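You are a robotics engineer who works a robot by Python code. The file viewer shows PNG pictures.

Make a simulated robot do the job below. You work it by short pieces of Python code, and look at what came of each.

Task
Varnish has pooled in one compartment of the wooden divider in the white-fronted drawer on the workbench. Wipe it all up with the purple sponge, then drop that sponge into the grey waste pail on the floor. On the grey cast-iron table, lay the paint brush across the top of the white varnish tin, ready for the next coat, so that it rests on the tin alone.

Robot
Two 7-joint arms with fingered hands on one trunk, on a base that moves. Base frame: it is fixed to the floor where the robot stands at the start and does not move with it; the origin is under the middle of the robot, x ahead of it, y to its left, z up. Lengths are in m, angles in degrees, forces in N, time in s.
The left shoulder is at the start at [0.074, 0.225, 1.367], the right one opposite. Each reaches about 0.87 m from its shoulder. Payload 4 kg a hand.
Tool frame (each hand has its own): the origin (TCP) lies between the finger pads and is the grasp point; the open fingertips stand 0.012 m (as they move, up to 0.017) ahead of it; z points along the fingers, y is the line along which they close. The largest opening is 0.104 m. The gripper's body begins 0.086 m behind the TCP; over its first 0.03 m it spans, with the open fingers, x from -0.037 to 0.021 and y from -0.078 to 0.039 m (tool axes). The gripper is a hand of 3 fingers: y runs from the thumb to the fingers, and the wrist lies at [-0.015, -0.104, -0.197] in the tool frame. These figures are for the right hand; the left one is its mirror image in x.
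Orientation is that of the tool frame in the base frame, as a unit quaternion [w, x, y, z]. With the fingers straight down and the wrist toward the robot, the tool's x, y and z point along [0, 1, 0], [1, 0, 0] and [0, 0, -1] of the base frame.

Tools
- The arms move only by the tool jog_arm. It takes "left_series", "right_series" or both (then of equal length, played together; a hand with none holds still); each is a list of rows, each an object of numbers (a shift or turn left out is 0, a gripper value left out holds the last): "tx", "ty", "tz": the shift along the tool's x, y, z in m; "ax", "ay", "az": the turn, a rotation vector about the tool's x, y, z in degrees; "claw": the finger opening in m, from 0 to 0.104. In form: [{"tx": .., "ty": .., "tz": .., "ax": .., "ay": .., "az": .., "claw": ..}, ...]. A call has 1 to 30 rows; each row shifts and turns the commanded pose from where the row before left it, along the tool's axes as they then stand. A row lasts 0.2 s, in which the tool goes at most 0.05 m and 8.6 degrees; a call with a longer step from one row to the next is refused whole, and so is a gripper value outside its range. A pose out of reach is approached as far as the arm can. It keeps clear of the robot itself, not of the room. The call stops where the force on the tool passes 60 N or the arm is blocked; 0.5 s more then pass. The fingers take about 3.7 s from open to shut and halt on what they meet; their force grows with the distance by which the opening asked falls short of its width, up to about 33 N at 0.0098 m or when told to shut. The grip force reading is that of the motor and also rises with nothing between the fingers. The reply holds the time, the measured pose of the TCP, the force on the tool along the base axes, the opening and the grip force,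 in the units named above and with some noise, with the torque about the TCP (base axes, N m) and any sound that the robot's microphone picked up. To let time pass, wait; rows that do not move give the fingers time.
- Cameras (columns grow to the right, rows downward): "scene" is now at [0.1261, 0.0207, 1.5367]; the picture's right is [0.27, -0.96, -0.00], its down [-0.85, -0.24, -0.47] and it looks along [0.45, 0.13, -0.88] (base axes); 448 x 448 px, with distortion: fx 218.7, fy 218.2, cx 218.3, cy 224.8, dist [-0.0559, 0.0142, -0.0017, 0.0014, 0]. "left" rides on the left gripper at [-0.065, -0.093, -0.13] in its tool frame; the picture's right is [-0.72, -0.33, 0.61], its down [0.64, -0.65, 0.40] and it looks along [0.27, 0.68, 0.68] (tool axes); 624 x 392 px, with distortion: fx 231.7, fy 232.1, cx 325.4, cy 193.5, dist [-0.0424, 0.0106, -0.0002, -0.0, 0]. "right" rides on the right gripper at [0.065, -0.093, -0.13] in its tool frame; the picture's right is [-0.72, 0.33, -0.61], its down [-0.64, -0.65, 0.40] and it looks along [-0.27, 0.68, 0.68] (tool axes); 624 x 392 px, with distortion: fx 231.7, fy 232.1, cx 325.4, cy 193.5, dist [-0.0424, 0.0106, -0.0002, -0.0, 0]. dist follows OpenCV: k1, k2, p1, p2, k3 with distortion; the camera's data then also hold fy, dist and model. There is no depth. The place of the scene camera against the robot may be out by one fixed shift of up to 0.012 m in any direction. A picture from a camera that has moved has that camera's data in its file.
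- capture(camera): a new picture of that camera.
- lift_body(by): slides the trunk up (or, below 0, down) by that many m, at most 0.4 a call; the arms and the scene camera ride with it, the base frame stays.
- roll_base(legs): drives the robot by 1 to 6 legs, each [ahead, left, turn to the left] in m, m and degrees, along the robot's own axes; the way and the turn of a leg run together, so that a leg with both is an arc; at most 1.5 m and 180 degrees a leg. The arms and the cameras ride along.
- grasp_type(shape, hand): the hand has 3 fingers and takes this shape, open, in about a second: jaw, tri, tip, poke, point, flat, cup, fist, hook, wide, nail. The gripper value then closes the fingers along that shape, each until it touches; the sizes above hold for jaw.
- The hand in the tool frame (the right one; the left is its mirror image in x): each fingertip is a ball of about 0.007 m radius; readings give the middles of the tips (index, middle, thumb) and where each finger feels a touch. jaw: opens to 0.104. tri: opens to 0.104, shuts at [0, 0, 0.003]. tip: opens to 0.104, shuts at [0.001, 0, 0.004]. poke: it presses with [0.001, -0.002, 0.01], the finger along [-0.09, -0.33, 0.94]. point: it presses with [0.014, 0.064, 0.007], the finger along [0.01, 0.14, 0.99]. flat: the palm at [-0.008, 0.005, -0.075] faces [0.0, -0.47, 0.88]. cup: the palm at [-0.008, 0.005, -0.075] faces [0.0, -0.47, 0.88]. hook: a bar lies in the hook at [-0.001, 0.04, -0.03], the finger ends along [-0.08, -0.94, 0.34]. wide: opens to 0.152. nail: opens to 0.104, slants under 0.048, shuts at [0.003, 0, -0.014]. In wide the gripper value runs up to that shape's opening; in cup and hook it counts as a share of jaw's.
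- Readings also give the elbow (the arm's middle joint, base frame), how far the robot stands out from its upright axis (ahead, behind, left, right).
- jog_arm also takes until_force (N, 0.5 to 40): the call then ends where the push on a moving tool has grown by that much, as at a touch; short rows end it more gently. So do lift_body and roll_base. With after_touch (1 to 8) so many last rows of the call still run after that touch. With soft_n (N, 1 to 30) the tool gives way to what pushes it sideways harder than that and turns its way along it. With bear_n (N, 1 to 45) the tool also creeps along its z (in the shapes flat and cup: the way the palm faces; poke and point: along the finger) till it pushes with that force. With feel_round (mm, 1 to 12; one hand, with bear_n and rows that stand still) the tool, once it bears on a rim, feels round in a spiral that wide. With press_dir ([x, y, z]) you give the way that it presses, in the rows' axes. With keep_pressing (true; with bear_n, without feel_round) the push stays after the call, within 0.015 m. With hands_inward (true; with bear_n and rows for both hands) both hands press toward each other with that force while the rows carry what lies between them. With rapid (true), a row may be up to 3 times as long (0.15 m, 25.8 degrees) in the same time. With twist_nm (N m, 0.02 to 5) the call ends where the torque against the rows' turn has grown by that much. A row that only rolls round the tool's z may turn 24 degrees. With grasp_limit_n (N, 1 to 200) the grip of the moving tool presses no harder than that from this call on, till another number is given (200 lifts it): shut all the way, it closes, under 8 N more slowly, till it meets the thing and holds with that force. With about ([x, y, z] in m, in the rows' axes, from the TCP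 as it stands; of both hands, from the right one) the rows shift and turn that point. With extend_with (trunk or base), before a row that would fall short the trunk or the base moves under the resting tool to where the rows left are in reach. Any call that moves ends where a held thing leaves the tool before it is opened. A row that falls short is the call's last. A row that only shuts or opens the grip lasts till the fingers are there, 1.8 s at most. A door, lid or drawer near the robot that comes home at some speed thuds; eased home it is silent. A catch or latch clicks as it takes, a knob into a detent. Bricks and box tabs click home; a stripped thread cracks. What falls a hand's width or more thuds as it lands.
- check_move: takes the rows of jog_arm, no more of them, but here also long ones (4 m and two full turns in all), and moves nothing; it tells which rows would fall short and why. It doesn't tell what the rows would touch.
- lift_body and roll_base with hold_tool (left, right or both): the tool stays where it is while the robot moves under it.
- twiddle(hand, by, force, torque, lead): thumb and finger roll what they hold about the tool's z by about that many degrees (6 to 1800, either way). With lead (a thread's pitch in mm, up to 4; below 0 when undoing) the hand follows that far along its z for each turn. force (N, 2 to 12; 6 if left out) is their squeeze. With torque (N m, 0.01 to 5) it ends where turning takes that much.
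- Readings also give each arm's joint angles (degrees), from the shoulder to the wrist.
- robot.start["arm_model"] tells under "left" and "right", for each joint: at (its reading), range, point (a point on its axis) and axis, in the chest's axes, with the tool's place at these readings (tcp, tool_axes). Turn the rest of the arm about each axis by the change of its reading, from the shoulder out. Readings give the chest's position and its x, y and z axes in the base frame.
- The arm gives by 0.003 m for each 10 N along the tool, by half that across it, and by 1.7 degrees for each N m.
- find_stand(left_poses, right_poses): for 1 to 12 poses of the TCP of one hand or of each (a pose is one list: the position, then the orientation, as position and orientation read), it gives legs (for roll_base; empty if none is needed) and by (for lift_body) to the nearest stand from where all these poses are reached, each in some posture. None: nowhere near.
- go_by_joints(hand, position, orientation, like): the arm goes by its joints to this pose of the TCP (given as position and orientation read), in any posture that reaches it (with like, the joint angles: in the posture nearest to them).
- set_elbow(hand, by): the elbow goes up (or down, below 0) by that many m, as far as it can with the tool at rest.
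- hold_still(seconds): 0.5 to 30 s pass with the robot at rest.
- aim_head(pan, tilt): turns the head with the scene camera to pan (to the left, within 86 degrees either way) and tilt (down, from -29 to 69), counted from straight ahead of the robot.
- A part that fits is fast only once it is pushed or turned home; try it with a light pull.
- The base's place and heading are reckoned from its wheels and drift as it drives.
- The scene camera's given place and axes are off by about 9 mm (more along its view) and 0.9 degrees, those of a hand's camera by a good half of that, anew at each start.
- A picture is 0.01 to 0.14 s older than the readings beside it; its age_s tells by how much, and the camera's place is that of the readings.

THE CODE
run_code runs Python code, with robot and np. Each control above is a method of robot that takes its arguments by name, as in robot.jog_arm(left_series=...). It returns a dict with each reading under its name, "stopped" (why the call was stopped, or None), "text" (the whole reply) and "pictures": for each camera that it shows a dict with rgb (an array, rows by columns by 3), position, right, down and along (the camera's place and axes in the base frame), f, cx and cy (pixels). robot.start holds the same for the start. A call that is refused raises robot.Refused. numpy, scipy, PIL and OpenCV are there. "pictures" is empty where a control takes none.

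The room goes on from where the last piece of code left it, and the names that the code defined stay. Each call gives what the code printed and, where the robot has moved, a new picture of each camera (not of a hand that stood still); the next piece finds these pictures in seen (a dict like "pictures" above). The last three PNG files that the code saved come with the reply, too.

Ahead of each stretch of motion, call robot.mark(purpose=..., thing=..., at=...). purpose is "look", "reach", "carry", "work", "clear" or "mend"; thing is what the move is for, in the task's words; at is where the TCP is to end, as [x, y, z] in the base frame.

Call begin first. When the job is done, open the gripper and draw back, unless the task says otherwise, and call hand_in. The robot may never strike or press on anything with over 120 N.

Request:
begin()

```text
The code runs in /workdir/runs/start0.
t: 0.0
left_position: [0.4422, 0.1732, 1.1238]
left_orientation: [-0.001, 0.707, 0.707, 0.0]
left_wrist_force: [-0.6, -0.5, -0.1]
left_wrist_torque: [-0.02, 0.01, 0.0]
left_opening: 0.1036
left_gripper_force: 0.1
left_shape: jaw
left_fingertips: [[-0.0059, 0.0582, 0.0027], [0.0108, 0.0585, 0.0043], [0.0003, -0.0587, 0.0022]]
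left_joint angles: [11.6, 12.5, -9.3, 141.7, 5.7, -114.3, 19.2]
left_elbow: [0.1684, 0.2836, 1.0645]
right_position: [0.445, -0.2117, 1.0862]
right_orientation: [-0.001, 0.707, 0.707, -0.001]
right_wrist_force: [0.2, 0.0, 0.8]
right_wrist_torque: [0.03, -0.01, 0.0]
right_opening: 0.1036
right_gripper_force: 0.1
right_shape: jaw
right_fingertips: [[0.006, 0.0578, 0.0031], [-0.011, 0.059, 0.0038], [-0.0004, -0.0588, 0.0018]]
right_joint angles: [4.5, 22.5, -7.0, 139.2, 14.3, -102.5, 22.8]
right_elbow: [0.128, -0.3421, 1.0716]
trunk travel left (down, up): [-0.782, 0.158]
robot x, y, heading: [-0.0034, 0.0007, 0.2]
stands out: [0.521, 0.327, 0.347, 0.41]
chest position: [0.0016, 0.0001, 1.3671]
chest axes: [[1.0, 0.0, -0.0017], [0.0, 1.0, 0.0002], [0.0017, -0.0002, 1.0]]
head pan, tilt: [16.0, 61.7]
at 0 s; pictures: scene, right, left
```

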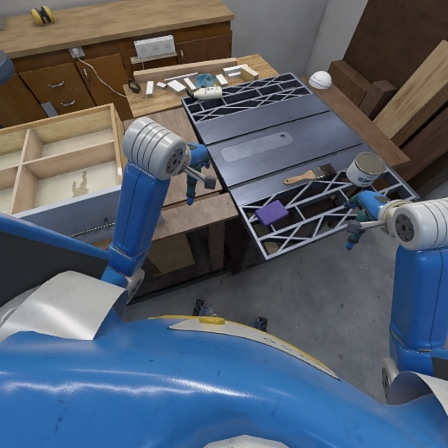

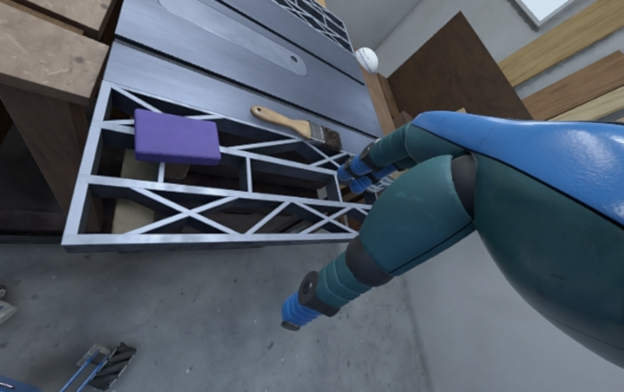

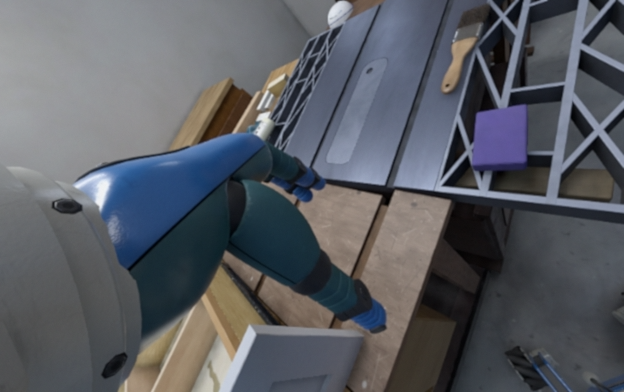

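```python
import numpy as np, cv2, os, json
from PIL import Image
S=robot.start
for k,v in S.items():
    if k not in('pictures','text'): print(k, v)
for c,p in S['pictures'].items():
    print(c,{k:(v if k!='rgb' else v.shape) for k,v in p.items()})
def save(p,name,scale=3,box=None):
    im=p['rgb']
    if box: im=im[box[1]:box[3],box[0]:box[2]]
    im=cv2.resize(np.ascontiguousarray(im),None,fx=scale,fy=scale,interpolation=cv2.INTER_CUBIC)
    Image.fromarray(im).save(name)
save(S['pictures']['scene'],'s.png',3)
save(S['pictures']['left'],'l.png',2)
save(S['pictures']['right'],'r.png',2)
print(os.listdir('.'))
print([m for m in dir(robot) if not m.startswith('_')])
```

```text
stopped None
t 0.0
left_position [0.4422, 0.1732, 1.1238]
left_orientation [-0.001, 0.707, 0.707, 0.0]
left_wrist_force [-0.6, -0.5, -0.1]
left_wrist_torque [-0.02, 0.01, 0.0]
left_opening 0.1036
left_gripper_force 0.1
left_shape jaw
left_fingertips [[-0.0059, 0.0582, 0.0027], [0.0108, 0.0585, 0.0043], [0.0003, -0.0587, 0.0022]]
left_joint angles [11.6, 12.5, -9.3, 141.7, 5.7, -114.3, 19.2]
left_elbow [0.1684, 0.2836, 1.0645]
right_position [0.445, -0.2117, 1.0862]
right_orientation [-0.001, 0.707, 0.707, -0.001]
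right_wrist_force [0.2, 0.0, 0.8]
right_wrist_torque [0.03, -0.01, 0.0]
right_opening 0.1036
right_gripper_force 0.1
right_shape jaw
right_fingertips [[0.006, 0.0578, 0.0031], [-0.011, 0.059, 0.0038], [-0.0004, -0.0588, 0.0018]]
right_joint angles [4.5, 22.5, -7.0, 139.2, 14.3, -102.5, 22.8]
right_elbow [0.128, -0.3421, 1.0716]
trunk travel left (down, up) [-0.782, 0.158]
robot x, y, heading [-0.0034, 0.0007, 0.2]
stands out [0.521, 0.327, 0.347, 0.41]
chest position [0.0016, 0.0001, 1.3671]
chest axes [[1.0, 0.0, -0.0017], [0.0, 1.0, 0.0002], [0.0017, -0.0002, 1.0]]
head pan, tilt [16.0, 61.7]
arm_model {'left': {'at': [11.65, 12.47, -9.34, 141.71, 5.71, -114.3, 19.17], 'range': [[-66.0, 170.0], [-23.0, 147.0], [-147.0, 147.0], [2.0, 144.0], [-164.0, 164.0], [-115.0, 115.0], [-172.0, 172.0]], 'point': [[0.0677, 0.1553, 0.0009], [0.0719, 0.2252, 0.0013], [0.0914, 0.2453, -0.0905], [0.1657, 0.2858, -0.3001], [0.237, 0.2539, -0.2273], [0.3323, 0.1888, -0.0428], [0.3655, 0.1888, -0.0867]], 'axis': [[0.0005, -0.9554, -0.2953], [0.9791, -0.0596, 0.1945], [-0.2028, -0.2096, 0.9565], [-0.1749, -0.9534, -0.246], [-0.4379, 0.2991, -0.8478], [-0.2618, -0.9446, -0.1981], [-0.6037, 0.0001, 0.7972]], 'slides': [False, False, False, False, False, False, False], 'tcp': [0.4372, 0.1737, -0.2398], 'tool_axes': [[0.0, 1.0, -0.0002], [1.0, 0.0, 0.0023], [0.0023, -0.0002, -1.0]]}, 'right': {'at': [4.45, 22.54, -7.0, 139.16, 14.34, -102.45, 22.77], 'range': [[-66.0, 170.0], [-23.0, 147.0], [-147.0, 147.0], [2.0, 144.0], [-164.0, 164.0], [-115.0, 115.0], [-172.0, 172.0]], 'point': [[0.0677, -0.1547, 0.001], [0.0693, -0.2246, 0.0011], [0.0769, -0.2614, -0.0873], [0.1243, -0.343, -0.2926], [0.2085, -0.3088, -0.2368], [0.3365, -0.2265, -0.0812], [0.3696, -0.2265, -0.1251]], 'axis': [[-0.0005, -0.9553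, 0.2958], [-0.9969, -0.023, -0.0758], [0.0788, -0.3827, -0.9205], [0.1137, -0.9139, 0.3896], [0.588, 0.3781, 0.7151], [0.3085, -0.922, 0.2338], [0.6034, -0.0004, -0.7975]], 'slides': [False, False, False, False, False, False, False], 'tcp': [0.4413, -0.2115, -0.2782], 'tool_axes': [[0.0002, 1.0, -0.0003], [1.0, -0.0002, 0.0019], [0.0019, -0.0003, -1.0]]}}
scene {'position': array([0.1261, 0.0207, 1.5367]), 'right': array([ 2.749e-01, -9.615e-01, -7.000e-04]), 'down': array([-0.8472, -0.2419, -0.4731]), 'along': array([ 0.4547,  0.1307, -0.881 ]), 'f': 218.7, 'cx': 218.3, 'cy': 224.8, 'fy': 218.2, 'dist': array([-0.0559,  0.0142, -0.0017,  0.0014,  0.    ]), 'model': 'radial', 'age_s': 0.043, 'rgb': (448, 448, 3)}
right {'position': array([ 0.3511, -0.147 ,  1.2157]), 'right': array([ 0.3278, -0.7187,  0.6132]), 'down': array([-0.6528, -0.6414, -0.4029]), 'along': array([ 0.6829, -0.2683, -0.6795]), 'f': 231.7, 'cx': 325.4, 'cy': 193.5, 'fy': 232.1, 'dist': array([-0.0424,  0.0106, -0.0002, -0.    ,  0.    ]), 'model': 'radial', 'age_s': 0.04, 'rgb': (392, 624, 3)}
left {'position': array([0.3477, 0.108 , 1.2539]), 'right': array([-0.3264, -0.7203, -0.612 ]), 'down': array([-0.6539,  0.6396, -0.4041]), 'along': array([ 0.6826,  0.2682, -0.6799]), 'f': 231.7, 'cx': 325.4, 'cy': 193.5, 'fy': 232.1, 'dist': array([-0.0424,  0.0106, -0.0002, -0.    ,  0.    ]), 'model': 'radial', 'age_s': 0.04, 'rgb': (392, 624, 3)}
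['now.json', '.link', 'r.png', '.new', '.mark', 's.png', '.shown', 'l.png', 'printed.txt', 'pics']
['Refused', 'start']
at 0 s; pictures: s.png, l.png, r.png
```

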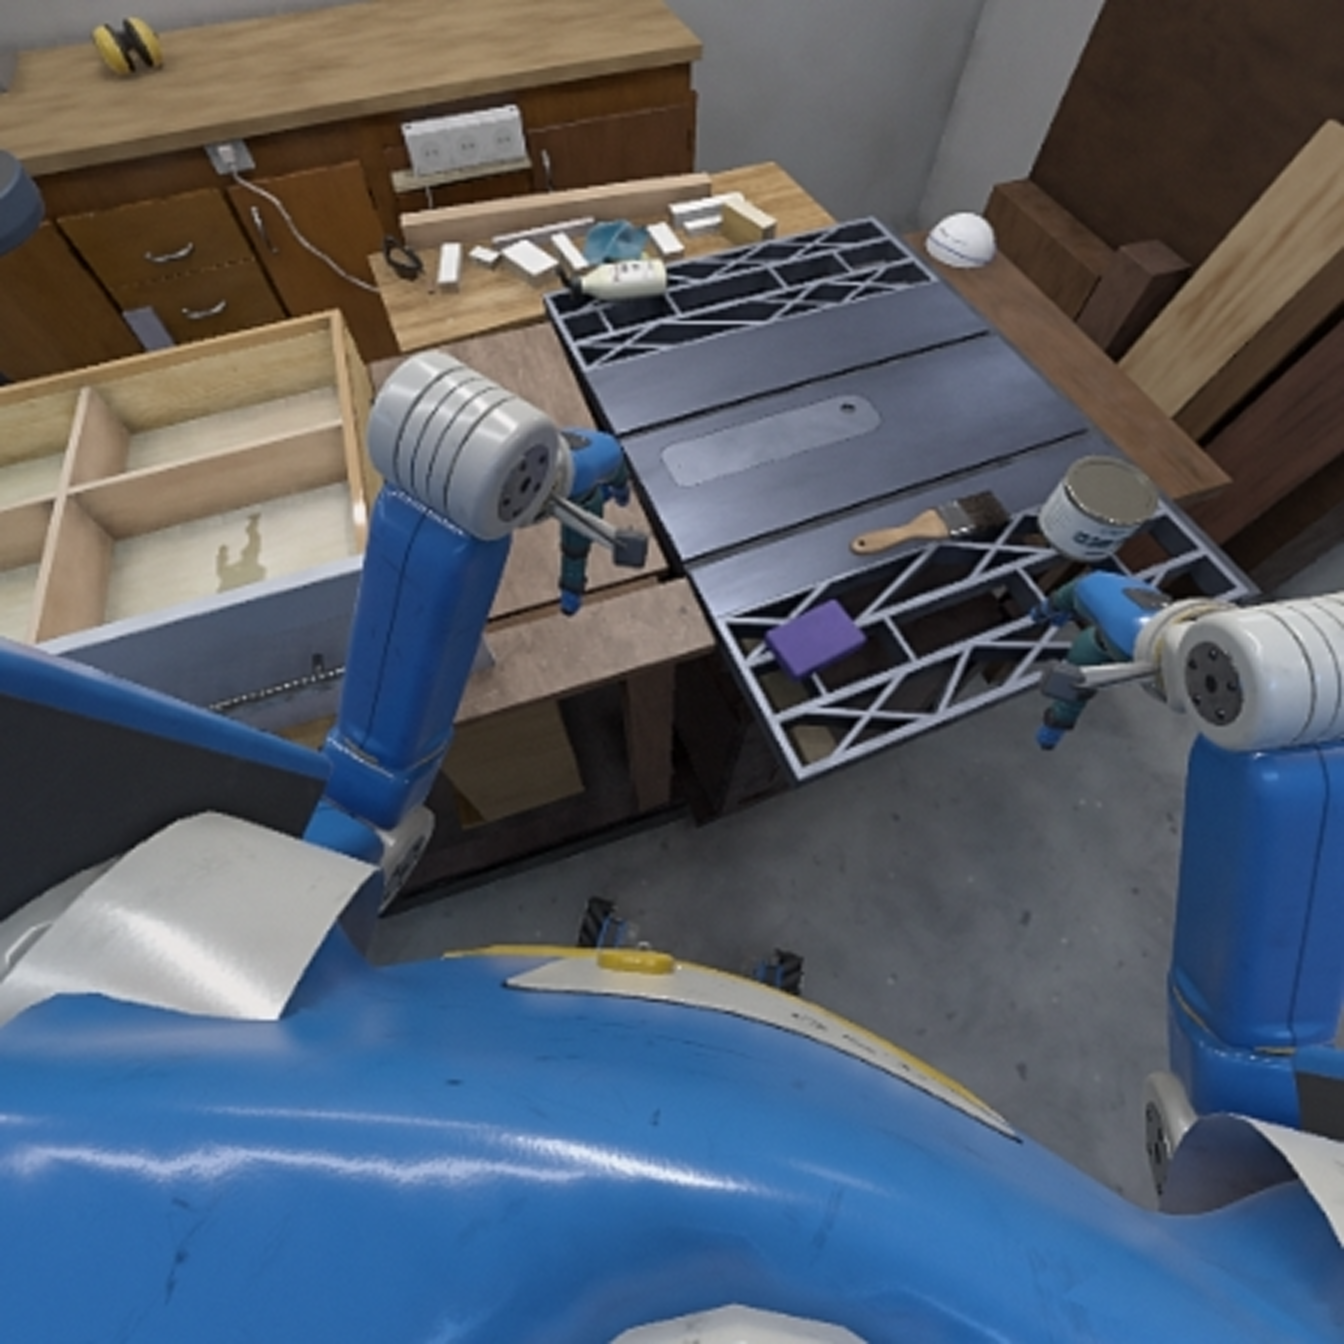

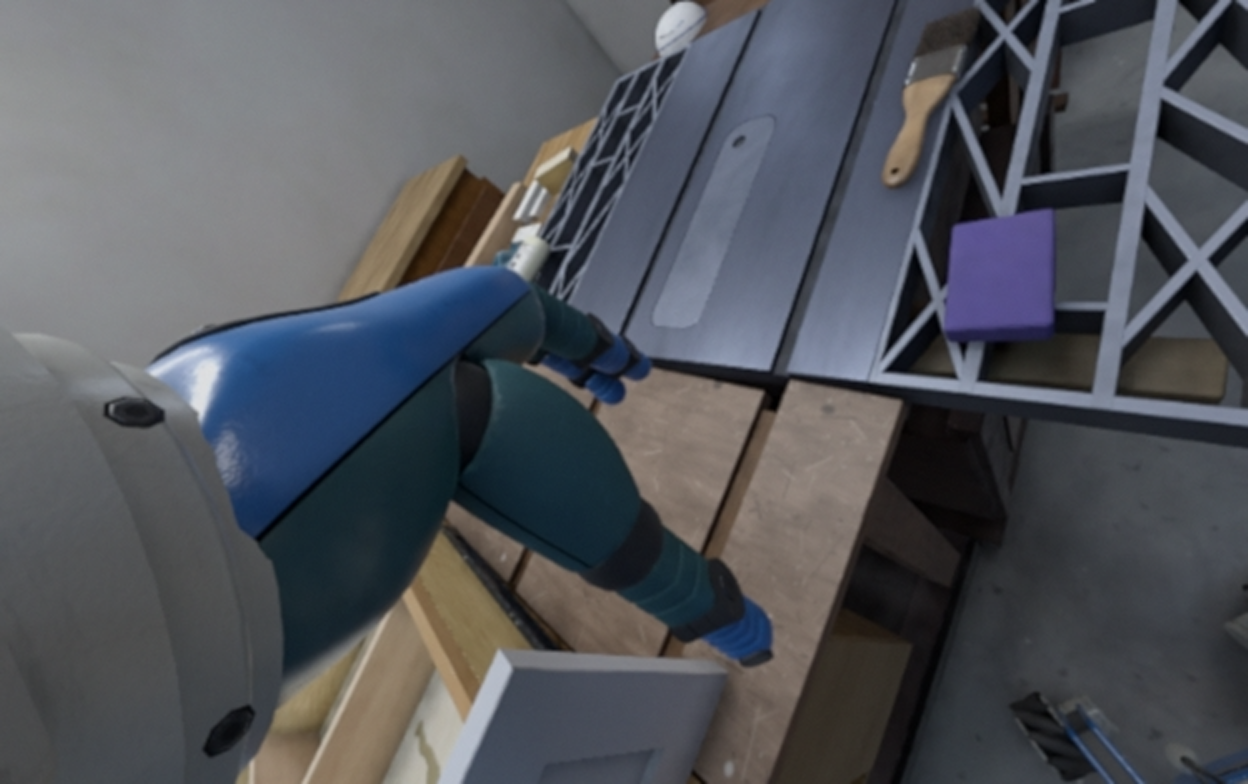

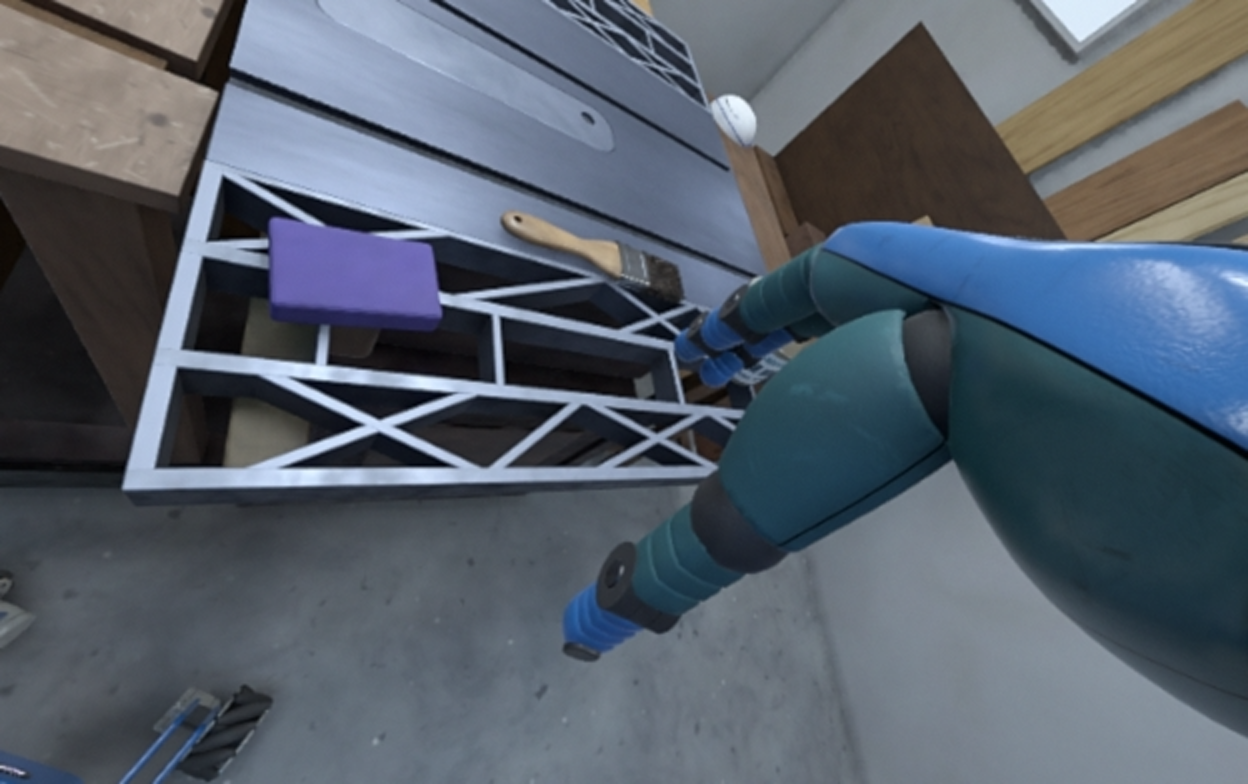

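```python
from scipy.spatial.transform import Rotation as R
def Kd(p): return np.array([[p['f'],0,p['cx']],[0,p['fy'],p['cy']],[0,0,1.]]),np.array(p['dist'],float)
def Rc(p): return np.stack([p['right'],p['down'],p['along']],1)
def ray(p,u,v):
    K,d=Kd(p)
    n=cv2.undistortPointsIter(np.array([[[u,v]]],float),K,d,None,None,(cv2.TERM_CRITERIA_COUNT|cv2.TERM_CRITERIA_EPS,100,1e-10))[0,0]
    r=Rc(p)@np.array([n[0],n[1],1]); return np.array(p['position'],float),r/np.linalg.norm(r)
def onz(p,u,v,z):
    o,r=ray(p,u,v); return o+r*(z-o[2])/r[2]
def proj(p,X):
    X=np.atleast_2d(np.array(X,float)); K,d=Kd(p)
    Xc=(X-p['position'])@Rc(p)
    return cv2.projectPoints(Xc,np.zeros(3),np.zeros(3),K,d)[0][:,0]
def tri(obs):
    A=np.zeros((3,3));b=np.zeros(3);rs=[]
    for p,u,v in obs:
        o,r=ray(p,u,v);M=np.eye(3)-np.outer(r,r);A+=M;b+=M@o;rs.append((o,M))
    X=np.linalg.solve(A,b)
    return X,[round(float(np.linalg.norm(M@(X-o))),4) for o,M in rs]
def up(u,v,s,ox=0,oy=0): return ((u+.5)/s-.5+ox,(v+.5)/s-.5+oy)
np.set_printoptions(precision=4,suppress=True,linewidth=150)
P0=S['pictures']; s0,l0,r0=P0['scene'],P0['left'],P0['right']
def ortho(p,z,x0,x1,y0,y1,res=0.0005,name=None,grid=0.02):
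    # picture: up=+x, left=+y
    xs=np.arange(x1,x0,-res);ys=np.arange(y1,y0,-res)
    X,Y=np.meshgrid(xs,ys,indexing='ij')
    pts=np.stack([X,Y,np.full_like(X,z)],-1).reshape(-1,3)
    Xc=(pts-p['position'])@Rc(p)
    a=Xc[:,0]/Xc[:,2];b=Xc[:,1]/Xc[:,2];r2=a*a+b*b;k1,k2,p1,p2,k3=p['dist']
    f=1+k1*r2+k2*r2*r2
    u=p['f']*(a*f+2*p1*a*b+p2*(r2+2*a*a))+p['cx'];v=p['fy']*(b*f+p1*(r2+2*b*b)+2*p2*a*b)+p['cy']
    u[Xc[:,2]<=0]=-10
    im=cv2.remap(np.ascontiguousarray(p['rgb']),u.reshape(X.shape).astype('f4'),v.reshape(X.shape).astype('f4'),cv2.INTER_CUBIC)
    if grid:
        ov=im.copy()
        for x in np.arange(np.ceil(x0/grid)*grid,x1,grid):
            i=int(round((x1-x)/res));cv2.line(ov,(0,i),(im.shape[1],i),(255,255,0),1)
        for y in np.arange(np.ceil(y0/grid)*grid,y1,grid):
            j=int(round((y1-y)/res));cv2.line(ov,(j,0),(j,im.shape[0]),(255,255,0),1)
        im=cv2.addWeighted(ov,.25,im,.75,0)
        for x in np.arange(np.ceil(x0/grid)*grid,x1,grid):
            i=int(round((x1-x)/res));cv2.putText(im,'%.2f'%x,(0,i),0,.35,(255,0,0),1)
        for y in np.arange(np.ceil(y0/grid)*grid,y1,grid):
            j=int(round((y1-y)/res));cv2.putText(im,'%.2f'%y,(j-12,10),0,.33,(255,0,0),1)
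    if name: Image.fromarray(im).save(name)
    return im
print('table corner',tri([(s0,*up(799,779,3)),(r0,*up(124,489,2))]))
print('hole brush',tri([(s0,*up(862,545,3)),(r0,*up(518,220,2)),(l0,*up(897,170,2))]))
print('insert hole',tri([(s0,*up(848,407,3)),(r0,*up(588,118,2)),(l0,*up(739,141,2))]))
save(s0,'s.png',8,(240,140,400,240))
save(l0,'l.png',5,(420,0,570,200))
save(r0,'r.png',5,(120,80,380,200))
```

```text
table corner (array([ 0.3801, -0.0567,  0.902 ]), [0.0019, 0.0019])
hole brush (array([ 0.694 , -0.0747,  0.9125]), [0.0046, 0.006, 0.0046])
insert hole (array([ 0.9452, -0.0256,  0.9035]), [0.0031, 0.005, 0.006])
at 0 s; pictures: s.png, l.png, r.png
```

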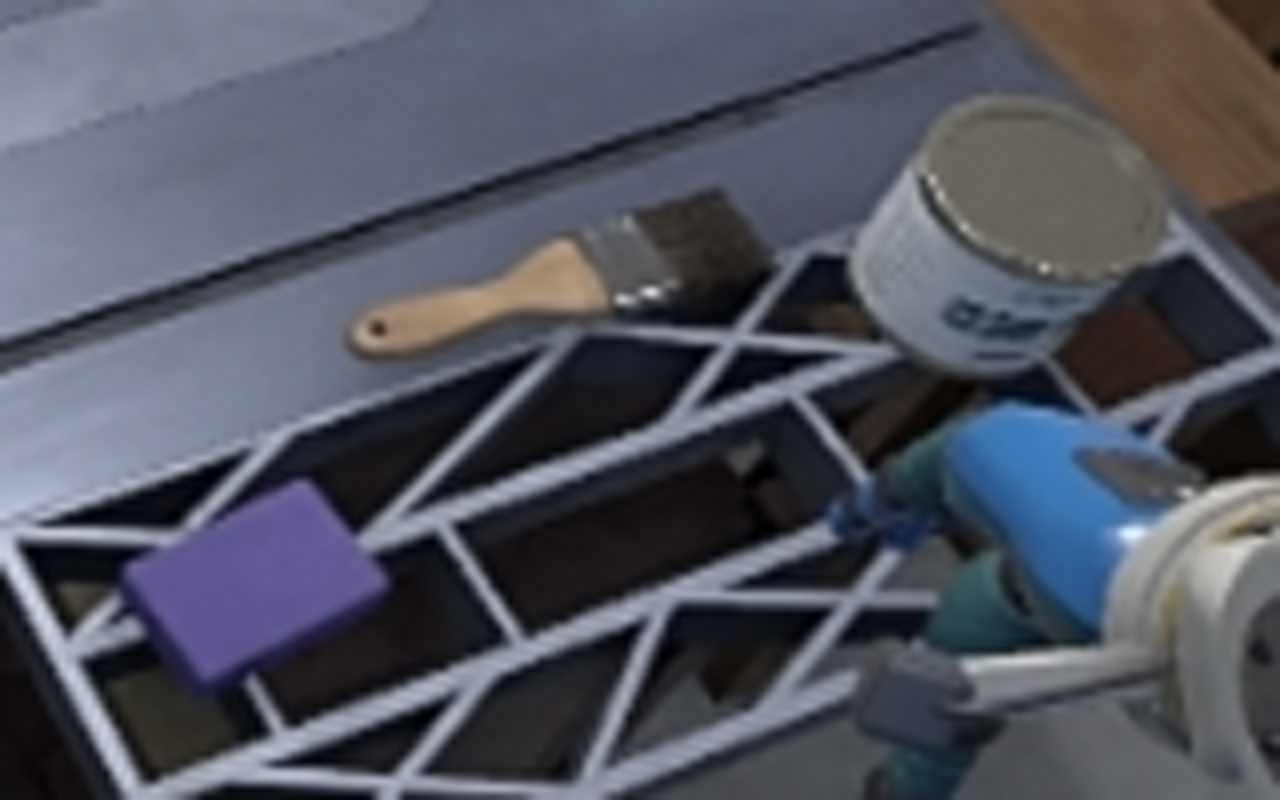

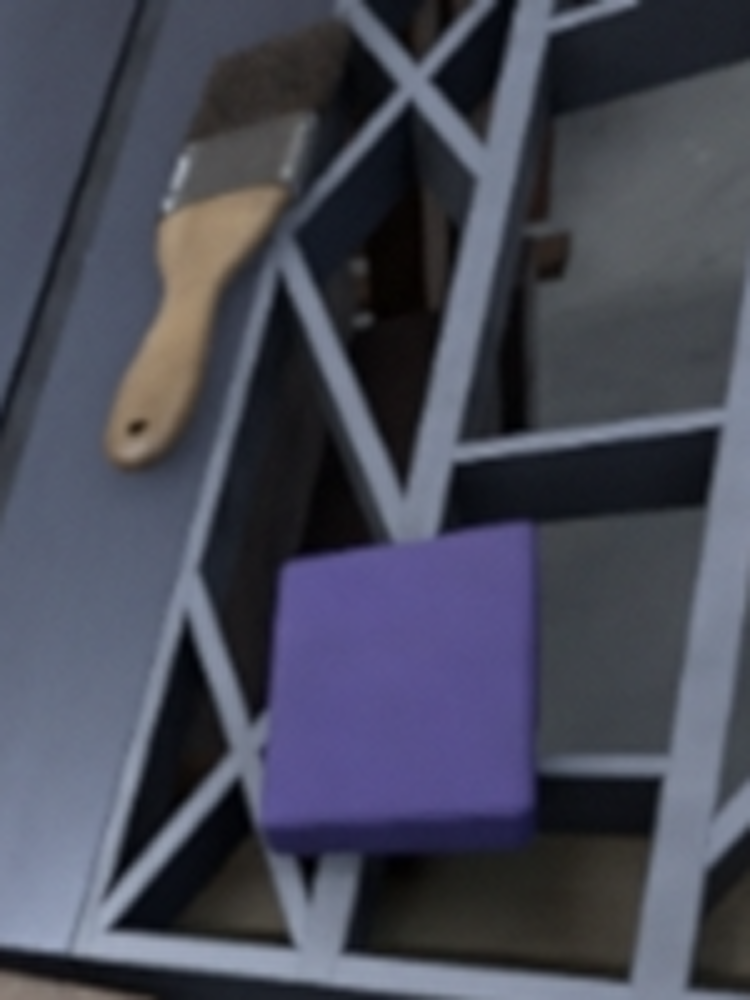

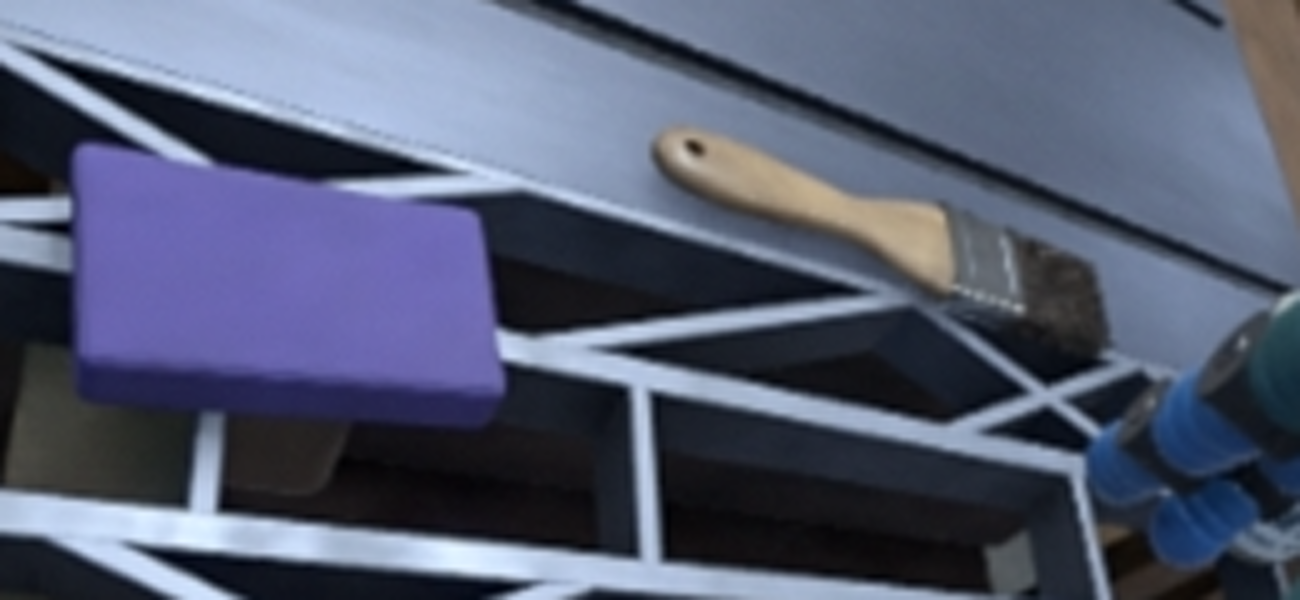

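```python
sc=[(122,570),(305,478),(390,578),(205,678)]
lc=[(265,822),(283,565),(535,522),(535,808)]
rc=[(75,145),(480,210),(503,392),(78,360)]
C=[]
for a,b,c in zip(sc,lc,rc):
    X,e=tri([(s0,*up(*a,8,240,140)),(l0,*up(*b,5,420,0)),(r0,*up(*c,5,120,80))]);C.append(X);print(X,e, tri([(l0,*up(*b,5,420,0)),(r0,*up(*c,5,120,80))]))
C=np.array(C);print(C.mean(0),[np.linalg.norm(C[i]-C[(i+1)%4]) for i in range(4)])
robot.mark(purpose='look',thing='white-fronted drawer and grey waste pail',at=S['left_position'])
r=robot.aim_head(pan=62,tilt=50)
print(r['text']); print(r['pictures'].keys())
s1=robot.capture(camera='scene')['pictures']['scene']
save(s1,'s.png',3)
```

```text
[0.5299 0.0141 0.9214] [0.0044, 0.003, 0.0036] (array([0.5315, 0.0164, 0.9208]), [0.0024, 0.0024])
[ 0.5999 -0.0521  0.9185] [0.005, 0.0044, 0.0057] (array([ 0.6019, -0.0498,  0.9181]), [0.0044, 0.0044])
[ 0.5578 -0.0953  0.9161] [0.0032, 0.0043, 0.0039] (array([ 0.5579, -0.0936,  0.9159]), [0.0038, 0.0038])
[ 0.4883 -0.0284  0.9192] [0.0037, 0.0029, 0.0026] (array([ 0.4889, -0.0263,  0.9184]), [0.0019, 0.0019])
[ 0.544  -0.0404  0.9188] [np.float64(0.09643813858415029), np.float64(0.060382349668561784), np.float64(0.09655769528460333), np.float64(0.05955921014260898)]
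t: 1.5
left_position: [0.4422, 0.1736, 1.1235]
left_orientation: [-0.001, 0.707, 0.707, 0.0]
left_wrist_force: [0.6, 0.0, 0.3]
left_wrist_torque: [-0.01, 0.0, -0.01]
left_opening: 0.1036
left_gripper_force: 0.0
left_shape: jaw
left_fingertips: [[-0.0059, 0.0582, 0.0027], [0.0108, 0.0585, 0.0043], [0.0003, -0.0587, 0.0022]]
left_joint angles: [11.6, 12.5, -9.3, 141.7, 5.8, -114.3, 19.1]
left_elbow: [0.1684, 0.2836, 1.0645]
right_position: [0.4451, -0.2119, 1.0865]
right_orientation: [-0.001, 0.707, 0.707, -0.001]
right_wrist_force: [-0.1, 0.9, -0.6]
right_wrist_torque: [-0.05, 0.04, 0.04]
right_opening: 0.1036
right_gripper_force: 0.0
right_shape: jaw
right_fingertips: [[0.006, 0.0578, 0.0031], [-0.011, 0.059, 0.0038], [-0.0004, -0.0588, 0.0018]]
right_joint angles: [4.5, 22.5, -6.9, 139.1, 14.4, -102.5, 22.8]
right_elbow: [0.128, -0.3421, 1.0716]
trunk travel left (down, up): [-0.782, 0.158]
robot x, y, heading: [-0.0034, 0.0007, 0.2]
stands out: [0.521, 0.327, 0.347, 0.41]
chest position: [0.0016, 0.0001, 1.3671]
chest axes: [[1.0, 0.0, -0.0017], [0.0, 1.0, 0.0002], [0.0017, -0.0002, 1.0]]
head pan, tilt: [62.0, 49.9]
dict_keys([])
at 2 s; pictures: scene, s.png
```

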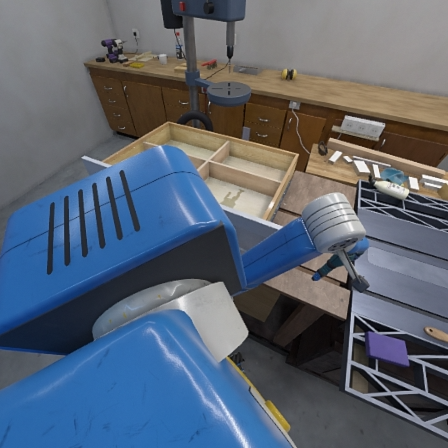

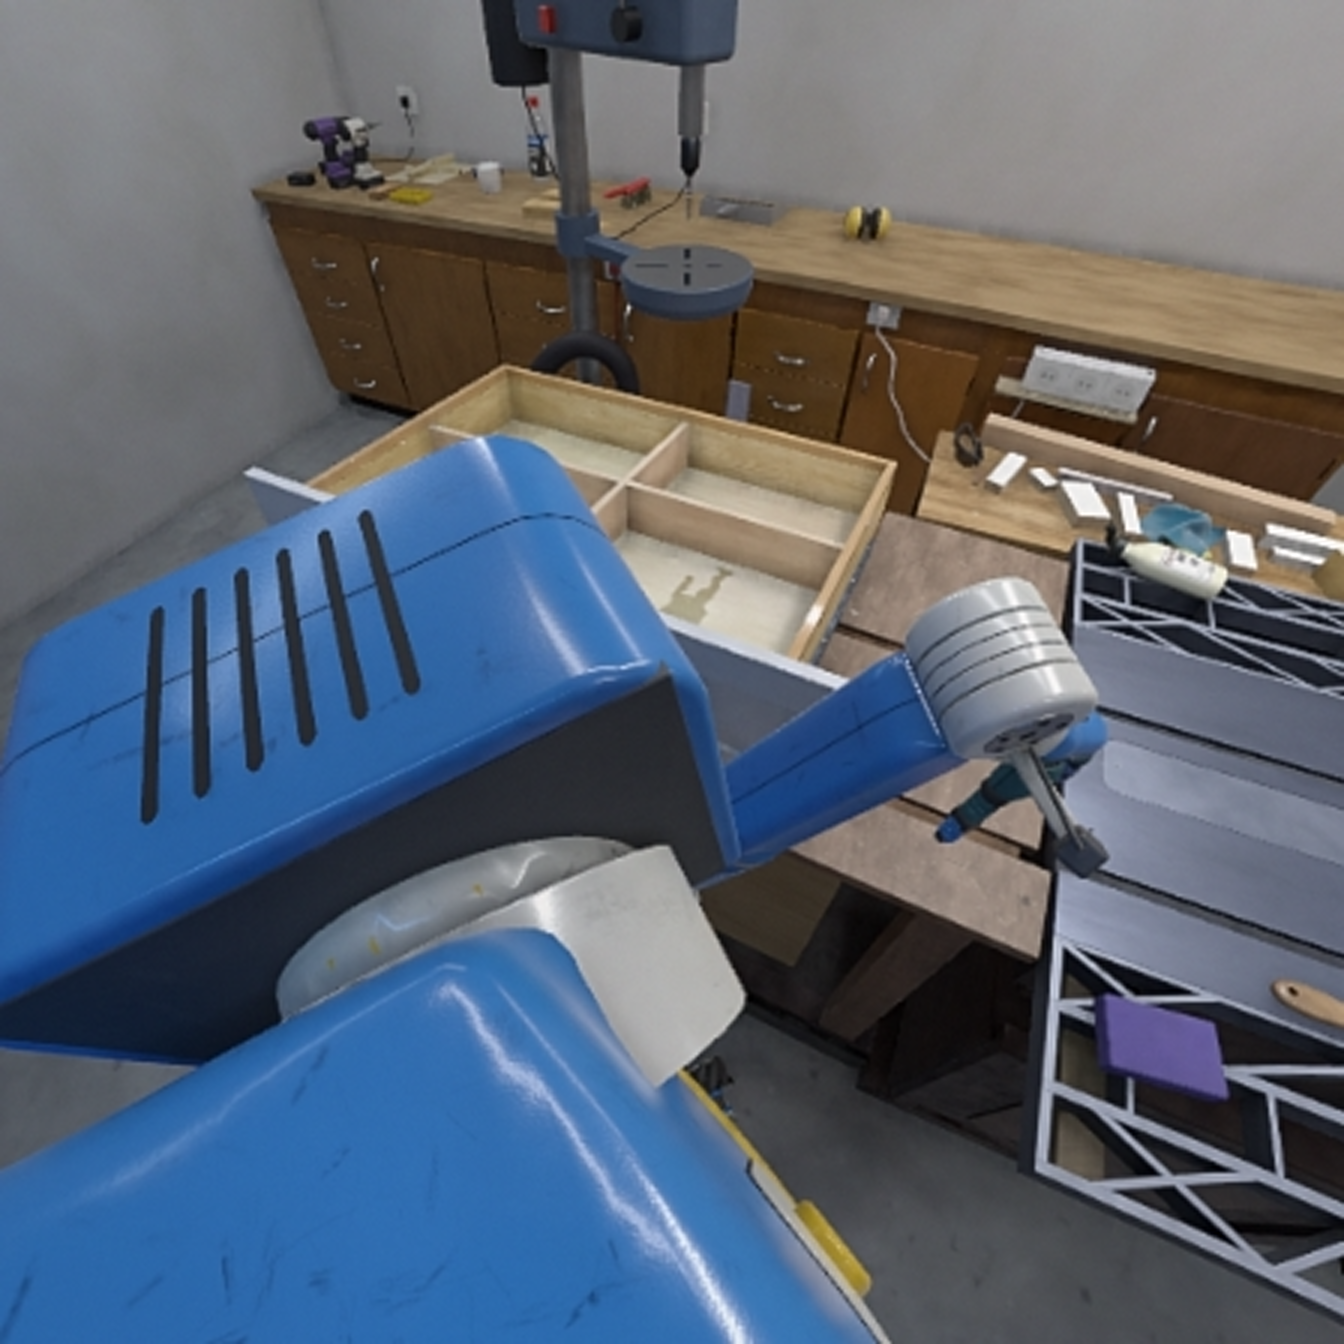

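```python
print(s1['position'])
print('puddle tip',tri([(s0,*up(255,517,3)),(s1,*up(724,571,3)),(l0,*up(421,725,2))]))
print('bench corner',tri([(s1,*up(1050,870,3)),(s0,*up(686,577,3)),(l0,*up(788,380,2))]))
print('bench corner near',tri([(s1,*up(1037,957,3)),(s0,*up(716,643,3)),(l0,*up(902,400,2)),(r0,*up(179,196,2))]))
robot.mark(purpose='look',thing='grey waste pail',at=S['right_position'])
r=robot.aim_head(pan=-70,tilt=40)
s2=robot.capture(camera='scene')['pictures']['scene']
save(s2,'s.png',3)
save(s0,'a.png',8,(0,95,170,255))
save(l0,'l.png',5,(110,250,380,392))
```

```text
[0.0962 0.0819 1.5542]
puddle tip (array([0.5361, 0.6894, 0.9033]), [0.008, 0.0067, 0.0014])
bench corner (array([0.6648, 0.1347, 0.8035]), [0.0062, 0.0026, 0.0038])
bench corner near (array([0.5227, 0.0693, 0.8861]), [0.0068, 0.0072, 0.0008, 0.0035])
at 4 s; pictures: scene, s.png, a.png, l.png
```

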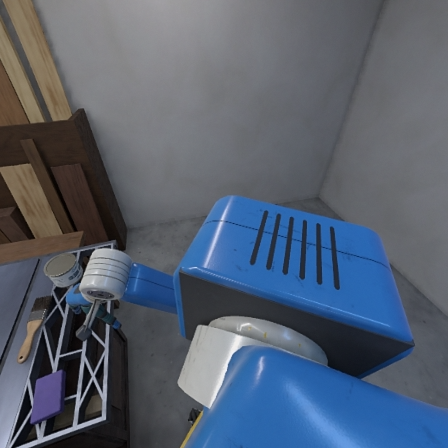

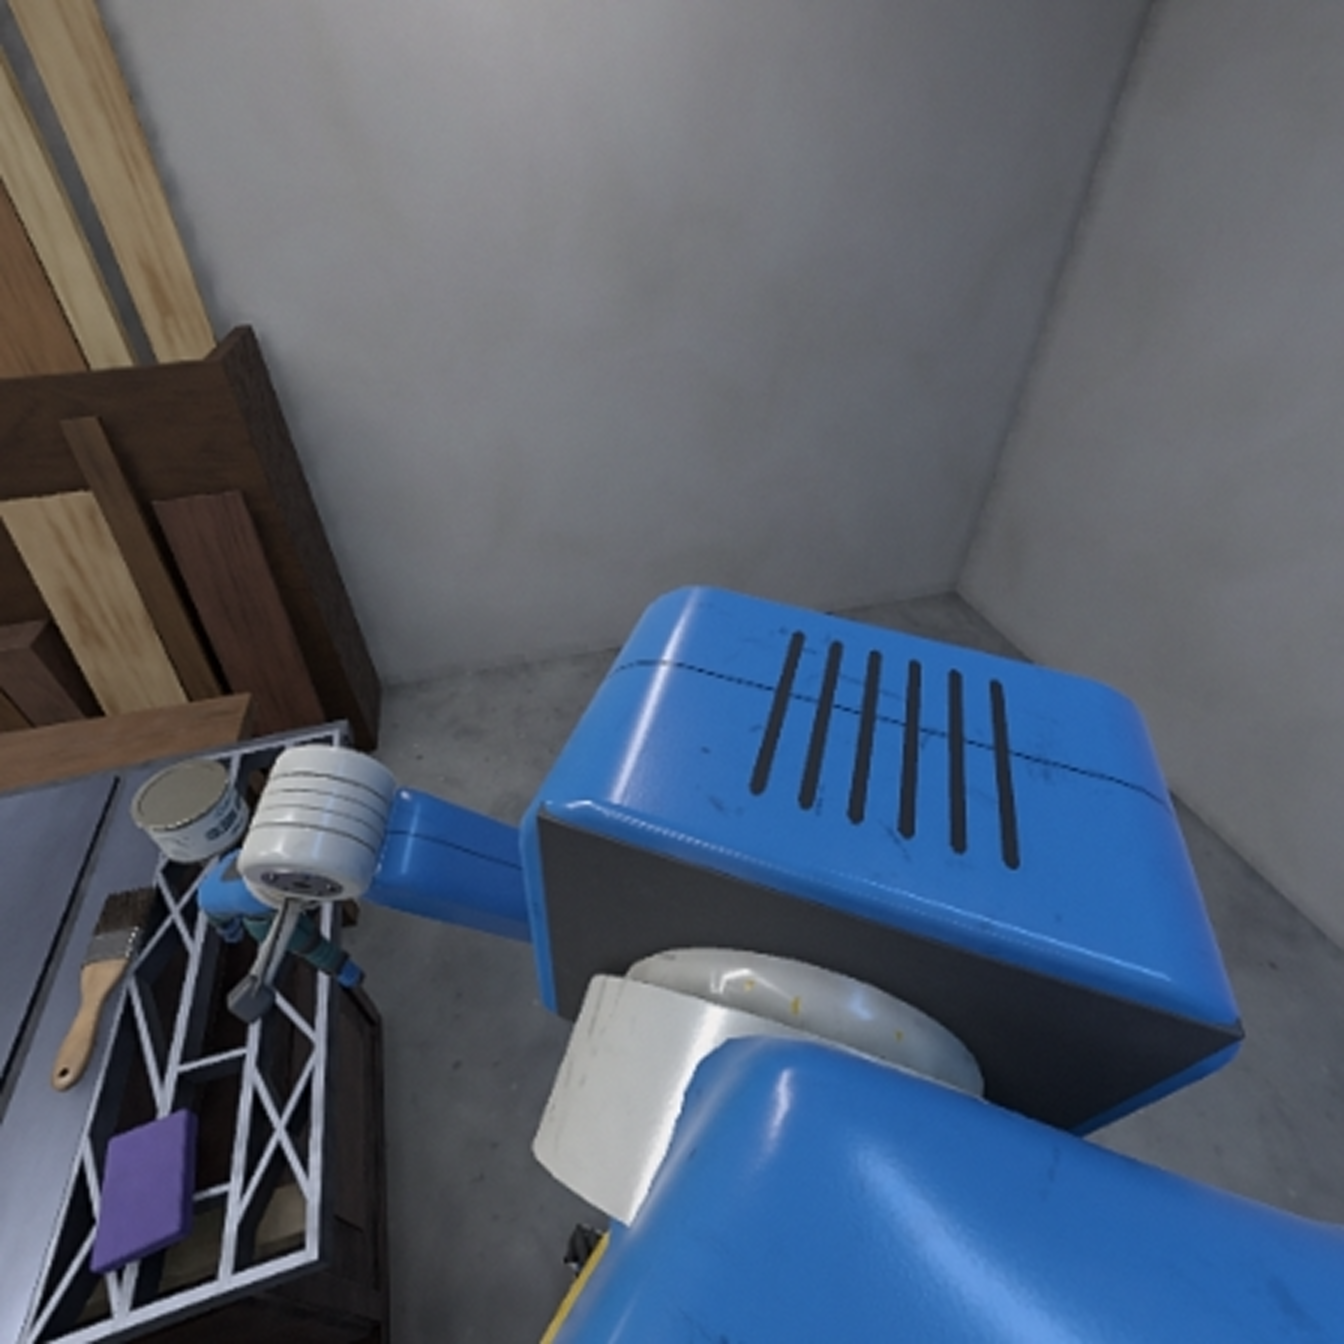

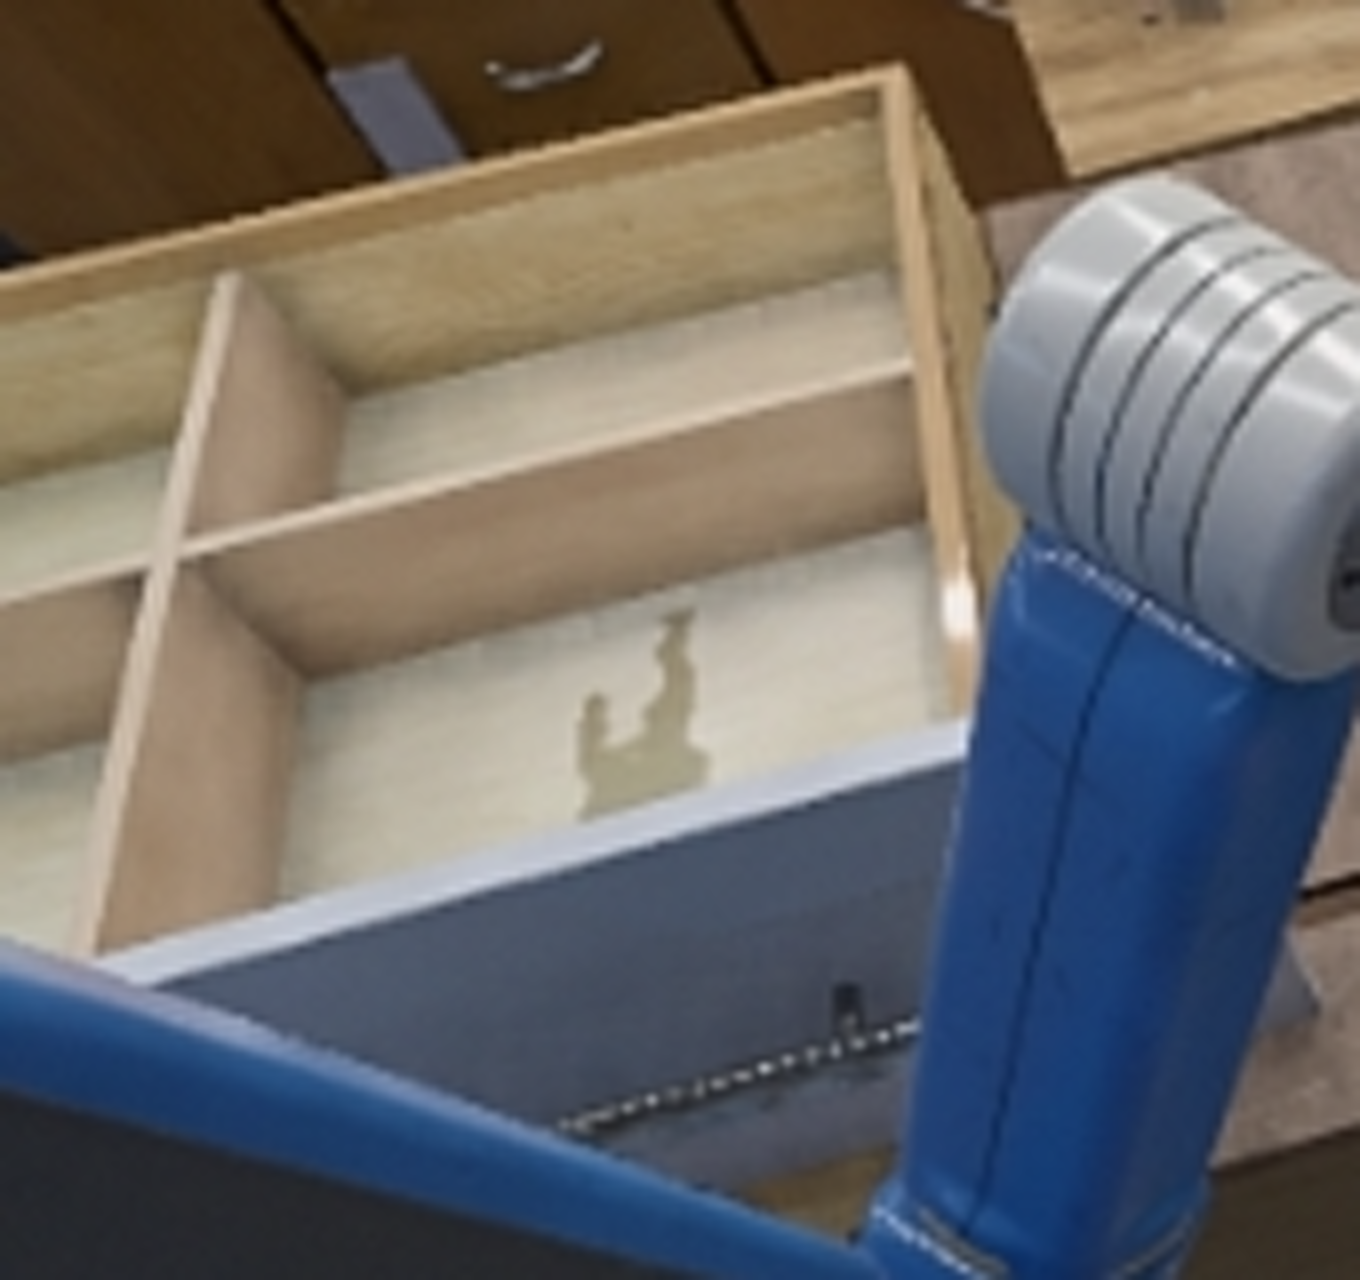

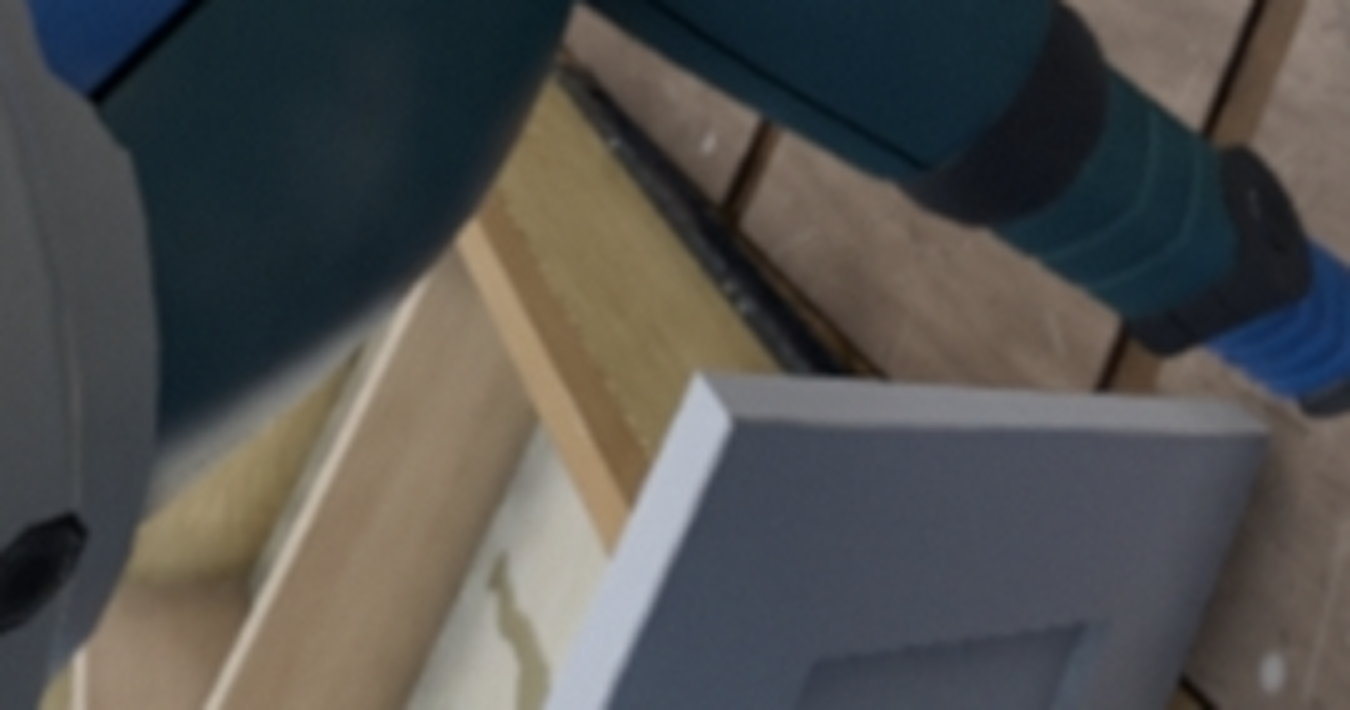

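```python
B,e=tri([(s0,*up(1318,1012,8,0,95)),(l0,*up(1268,432,5,110,250))]);print(B,e)
o,d=ray(l0,*up(735,418,5,110,250))
for z in (1.0,1.03,1.06,1.08,1.1,1.12):print(z,onz(l0,*up(735,418,5,110,250),z),onz(l0,*up(700,372,5,110,250),z),onz(l0,*up(607,708,5,110,250),z),'|',onz(s0,*up(965,758,8,0,95),z),onz(s0,*up(150,985,8,0,95),z),onz(s1,*up(245,473,3),z))
for z in (0.88,0.9,0.92):
  print('floor',z,onz(s0,*up(303,680,8,0,95),z),onz(s0,*up(925,522,8,0,95),z),onz(s0,*up(275,900,8,0,95),z),onz(s0,*up(345,398,8,0,95),z))
for z in (0.98,1.0,1.02,1.04,1.06):
  print('top',z,onz(s0,*up(180,555,8,0,95),z),onz(s0,*up(912,370,8,0,95),z),onz(s0,*up(95,950,8,0,95),z),onz(s0,*up(885,85,8,0,95),z),onz(s0,*up(950,715,8,0,95),z), onz(l0,*up(610,552,5,110,250),z),onz(l0,*up(458,245,5,110,250),z))
a=ortho(s0,0.9,0.1,1.1,-0.6,1.1,0.00125,'a.png',grid=0.1)
a=ortho(s1,0.0,-1.5,2,-1,3,0.003,'b.png',grid=0.5)
```

```text
[0.4247 0.2995 0.889 ] [0.0018, 0.0018]
1.0 [0.4778 0.4082 1.    ] [0.4974 0.4216 1.    ] [0.4276 0.478  1.    ] | [0.4395 0.427  1.    ] [0.2622 0.6768 1.    ] [-0.0559  1.1535  1.    ]
1.03 [0.4624 0.3727 1.03  ] [0.4798 0.3845 1.03  ] [0.4182 0.4342 1.03  ] | [0.422  0.4043 1.03  ] [0.2546 0.6401 1.03  ] [-0.0476  1.0955  1.03  ]
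1.06 [0.4471 0.3373 1.06  ] [0.4621 0.3475 1.06  ] [0.4087 0.3905 1.06  ] | [0.4045 0.3816 1.06  ] [0.247  0.6034 1.06  ] [-0.0394  1.0375  1.06  ]
1.08 [0.4368 0.3136 1.08  ] [0.4503 0.3228 1.08  ] [0.4024 0.3614 1.08  ] | [0.3928 0.3664 1.08  ] [0.242 0.579 1.08 ] [-0.0339  0.9989  1.08  ]
1.1 [0.4266 0.29   1.1   ] [0.4385 0.2981 1.1   ] [0.3961 0.3323 1.1   ] | [0.3811 0.3513 1.1   ] [0.2369 0.5545 1.1   ] [-0.0284  0.9602  1.1   ]
1.12 [0.4163 0.2663 1.12  ] [0.4267 0.2734 1.12  ] [0.3899 0.3031 1.12  ] | [0.3695 0.3361 1.12  ] [0.2318 0.5301 1.12  ] [-0.0229  0.9215  1.12  ]
floor 0.88 [0.4628 0.8711 0.88  ] [0.6415 0.6131 0.88  ] [0.3479 0.7964 0.88  ] [0.6409 0.9846 0.88  ]
floor 0.9 [0.4526 0.8452 0.9   ] [0.6258 0.595  0.9   ] [0.3412 0.7728 0.9   ] [0.6252 0.9552 0.9   ]
floor 0.92 [0.4423 0.8193 0.92  ] [0.6101 0.577  0.92  ] [0.3344 0.7492 0.92  ] [0.6095 0.9259 0.92  ]
top 0.98 [0.4572 0.8467 0.98  ] [0.6485 0.5779 0.98  ] [0.2742 0.7343 0.98  ] [0.8428 0.7055 0.98  ] [0.4693 0.4589 0.98  ] [0.4753 0.5012 0.98  ] [0.6355 0.6008 0.98  ]
top 1.0 [0.4453 0.8171 1.    ] [0.6297 0.5579 1.    ] [0.2689 0.7087 1.    ] [0.8171 0.6809 1.    ] [0.457  0.4431 1.    ] [0.466  0.4725 1.    ] [0.6145 0.5648 1.    ]
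top 1.02 [0.4334 0.7874 1.02  ] [0.6109 0.5379 1.02  ] [0.2636 0.6831 1.02  ] [0.7913 0.6563 1.02  ] [0.4446 0.4274 1.02  ] [0.4567 0.4438 1.02  ] [0.5935 0.5288 1.02  ]
top 1.04 [0.4215 0.7577 1.04  ] [0.5922 0.5179 1.04  ] [0.2583 0.6574 1.04  ] [0.7656 0.6317 1.04  ] [0.4323 0.4116 1.04  ] [0.4473 0.415  1.04  ] [0.5725 0.4928 1.04  ]
top 1.06 [0.4096 0.728  1.06  ] [0.5734 0.4978 1.06  ] [0.2529 0.6318 1.06  ] [0.7398 0.6071 1.06  ] [0.42   0.3959 1.06  ] [0.438  0.3863 1.06  ] [0.5514 0.4568 1.06  ]
at 4 s; pictures: a.png, b.png
```

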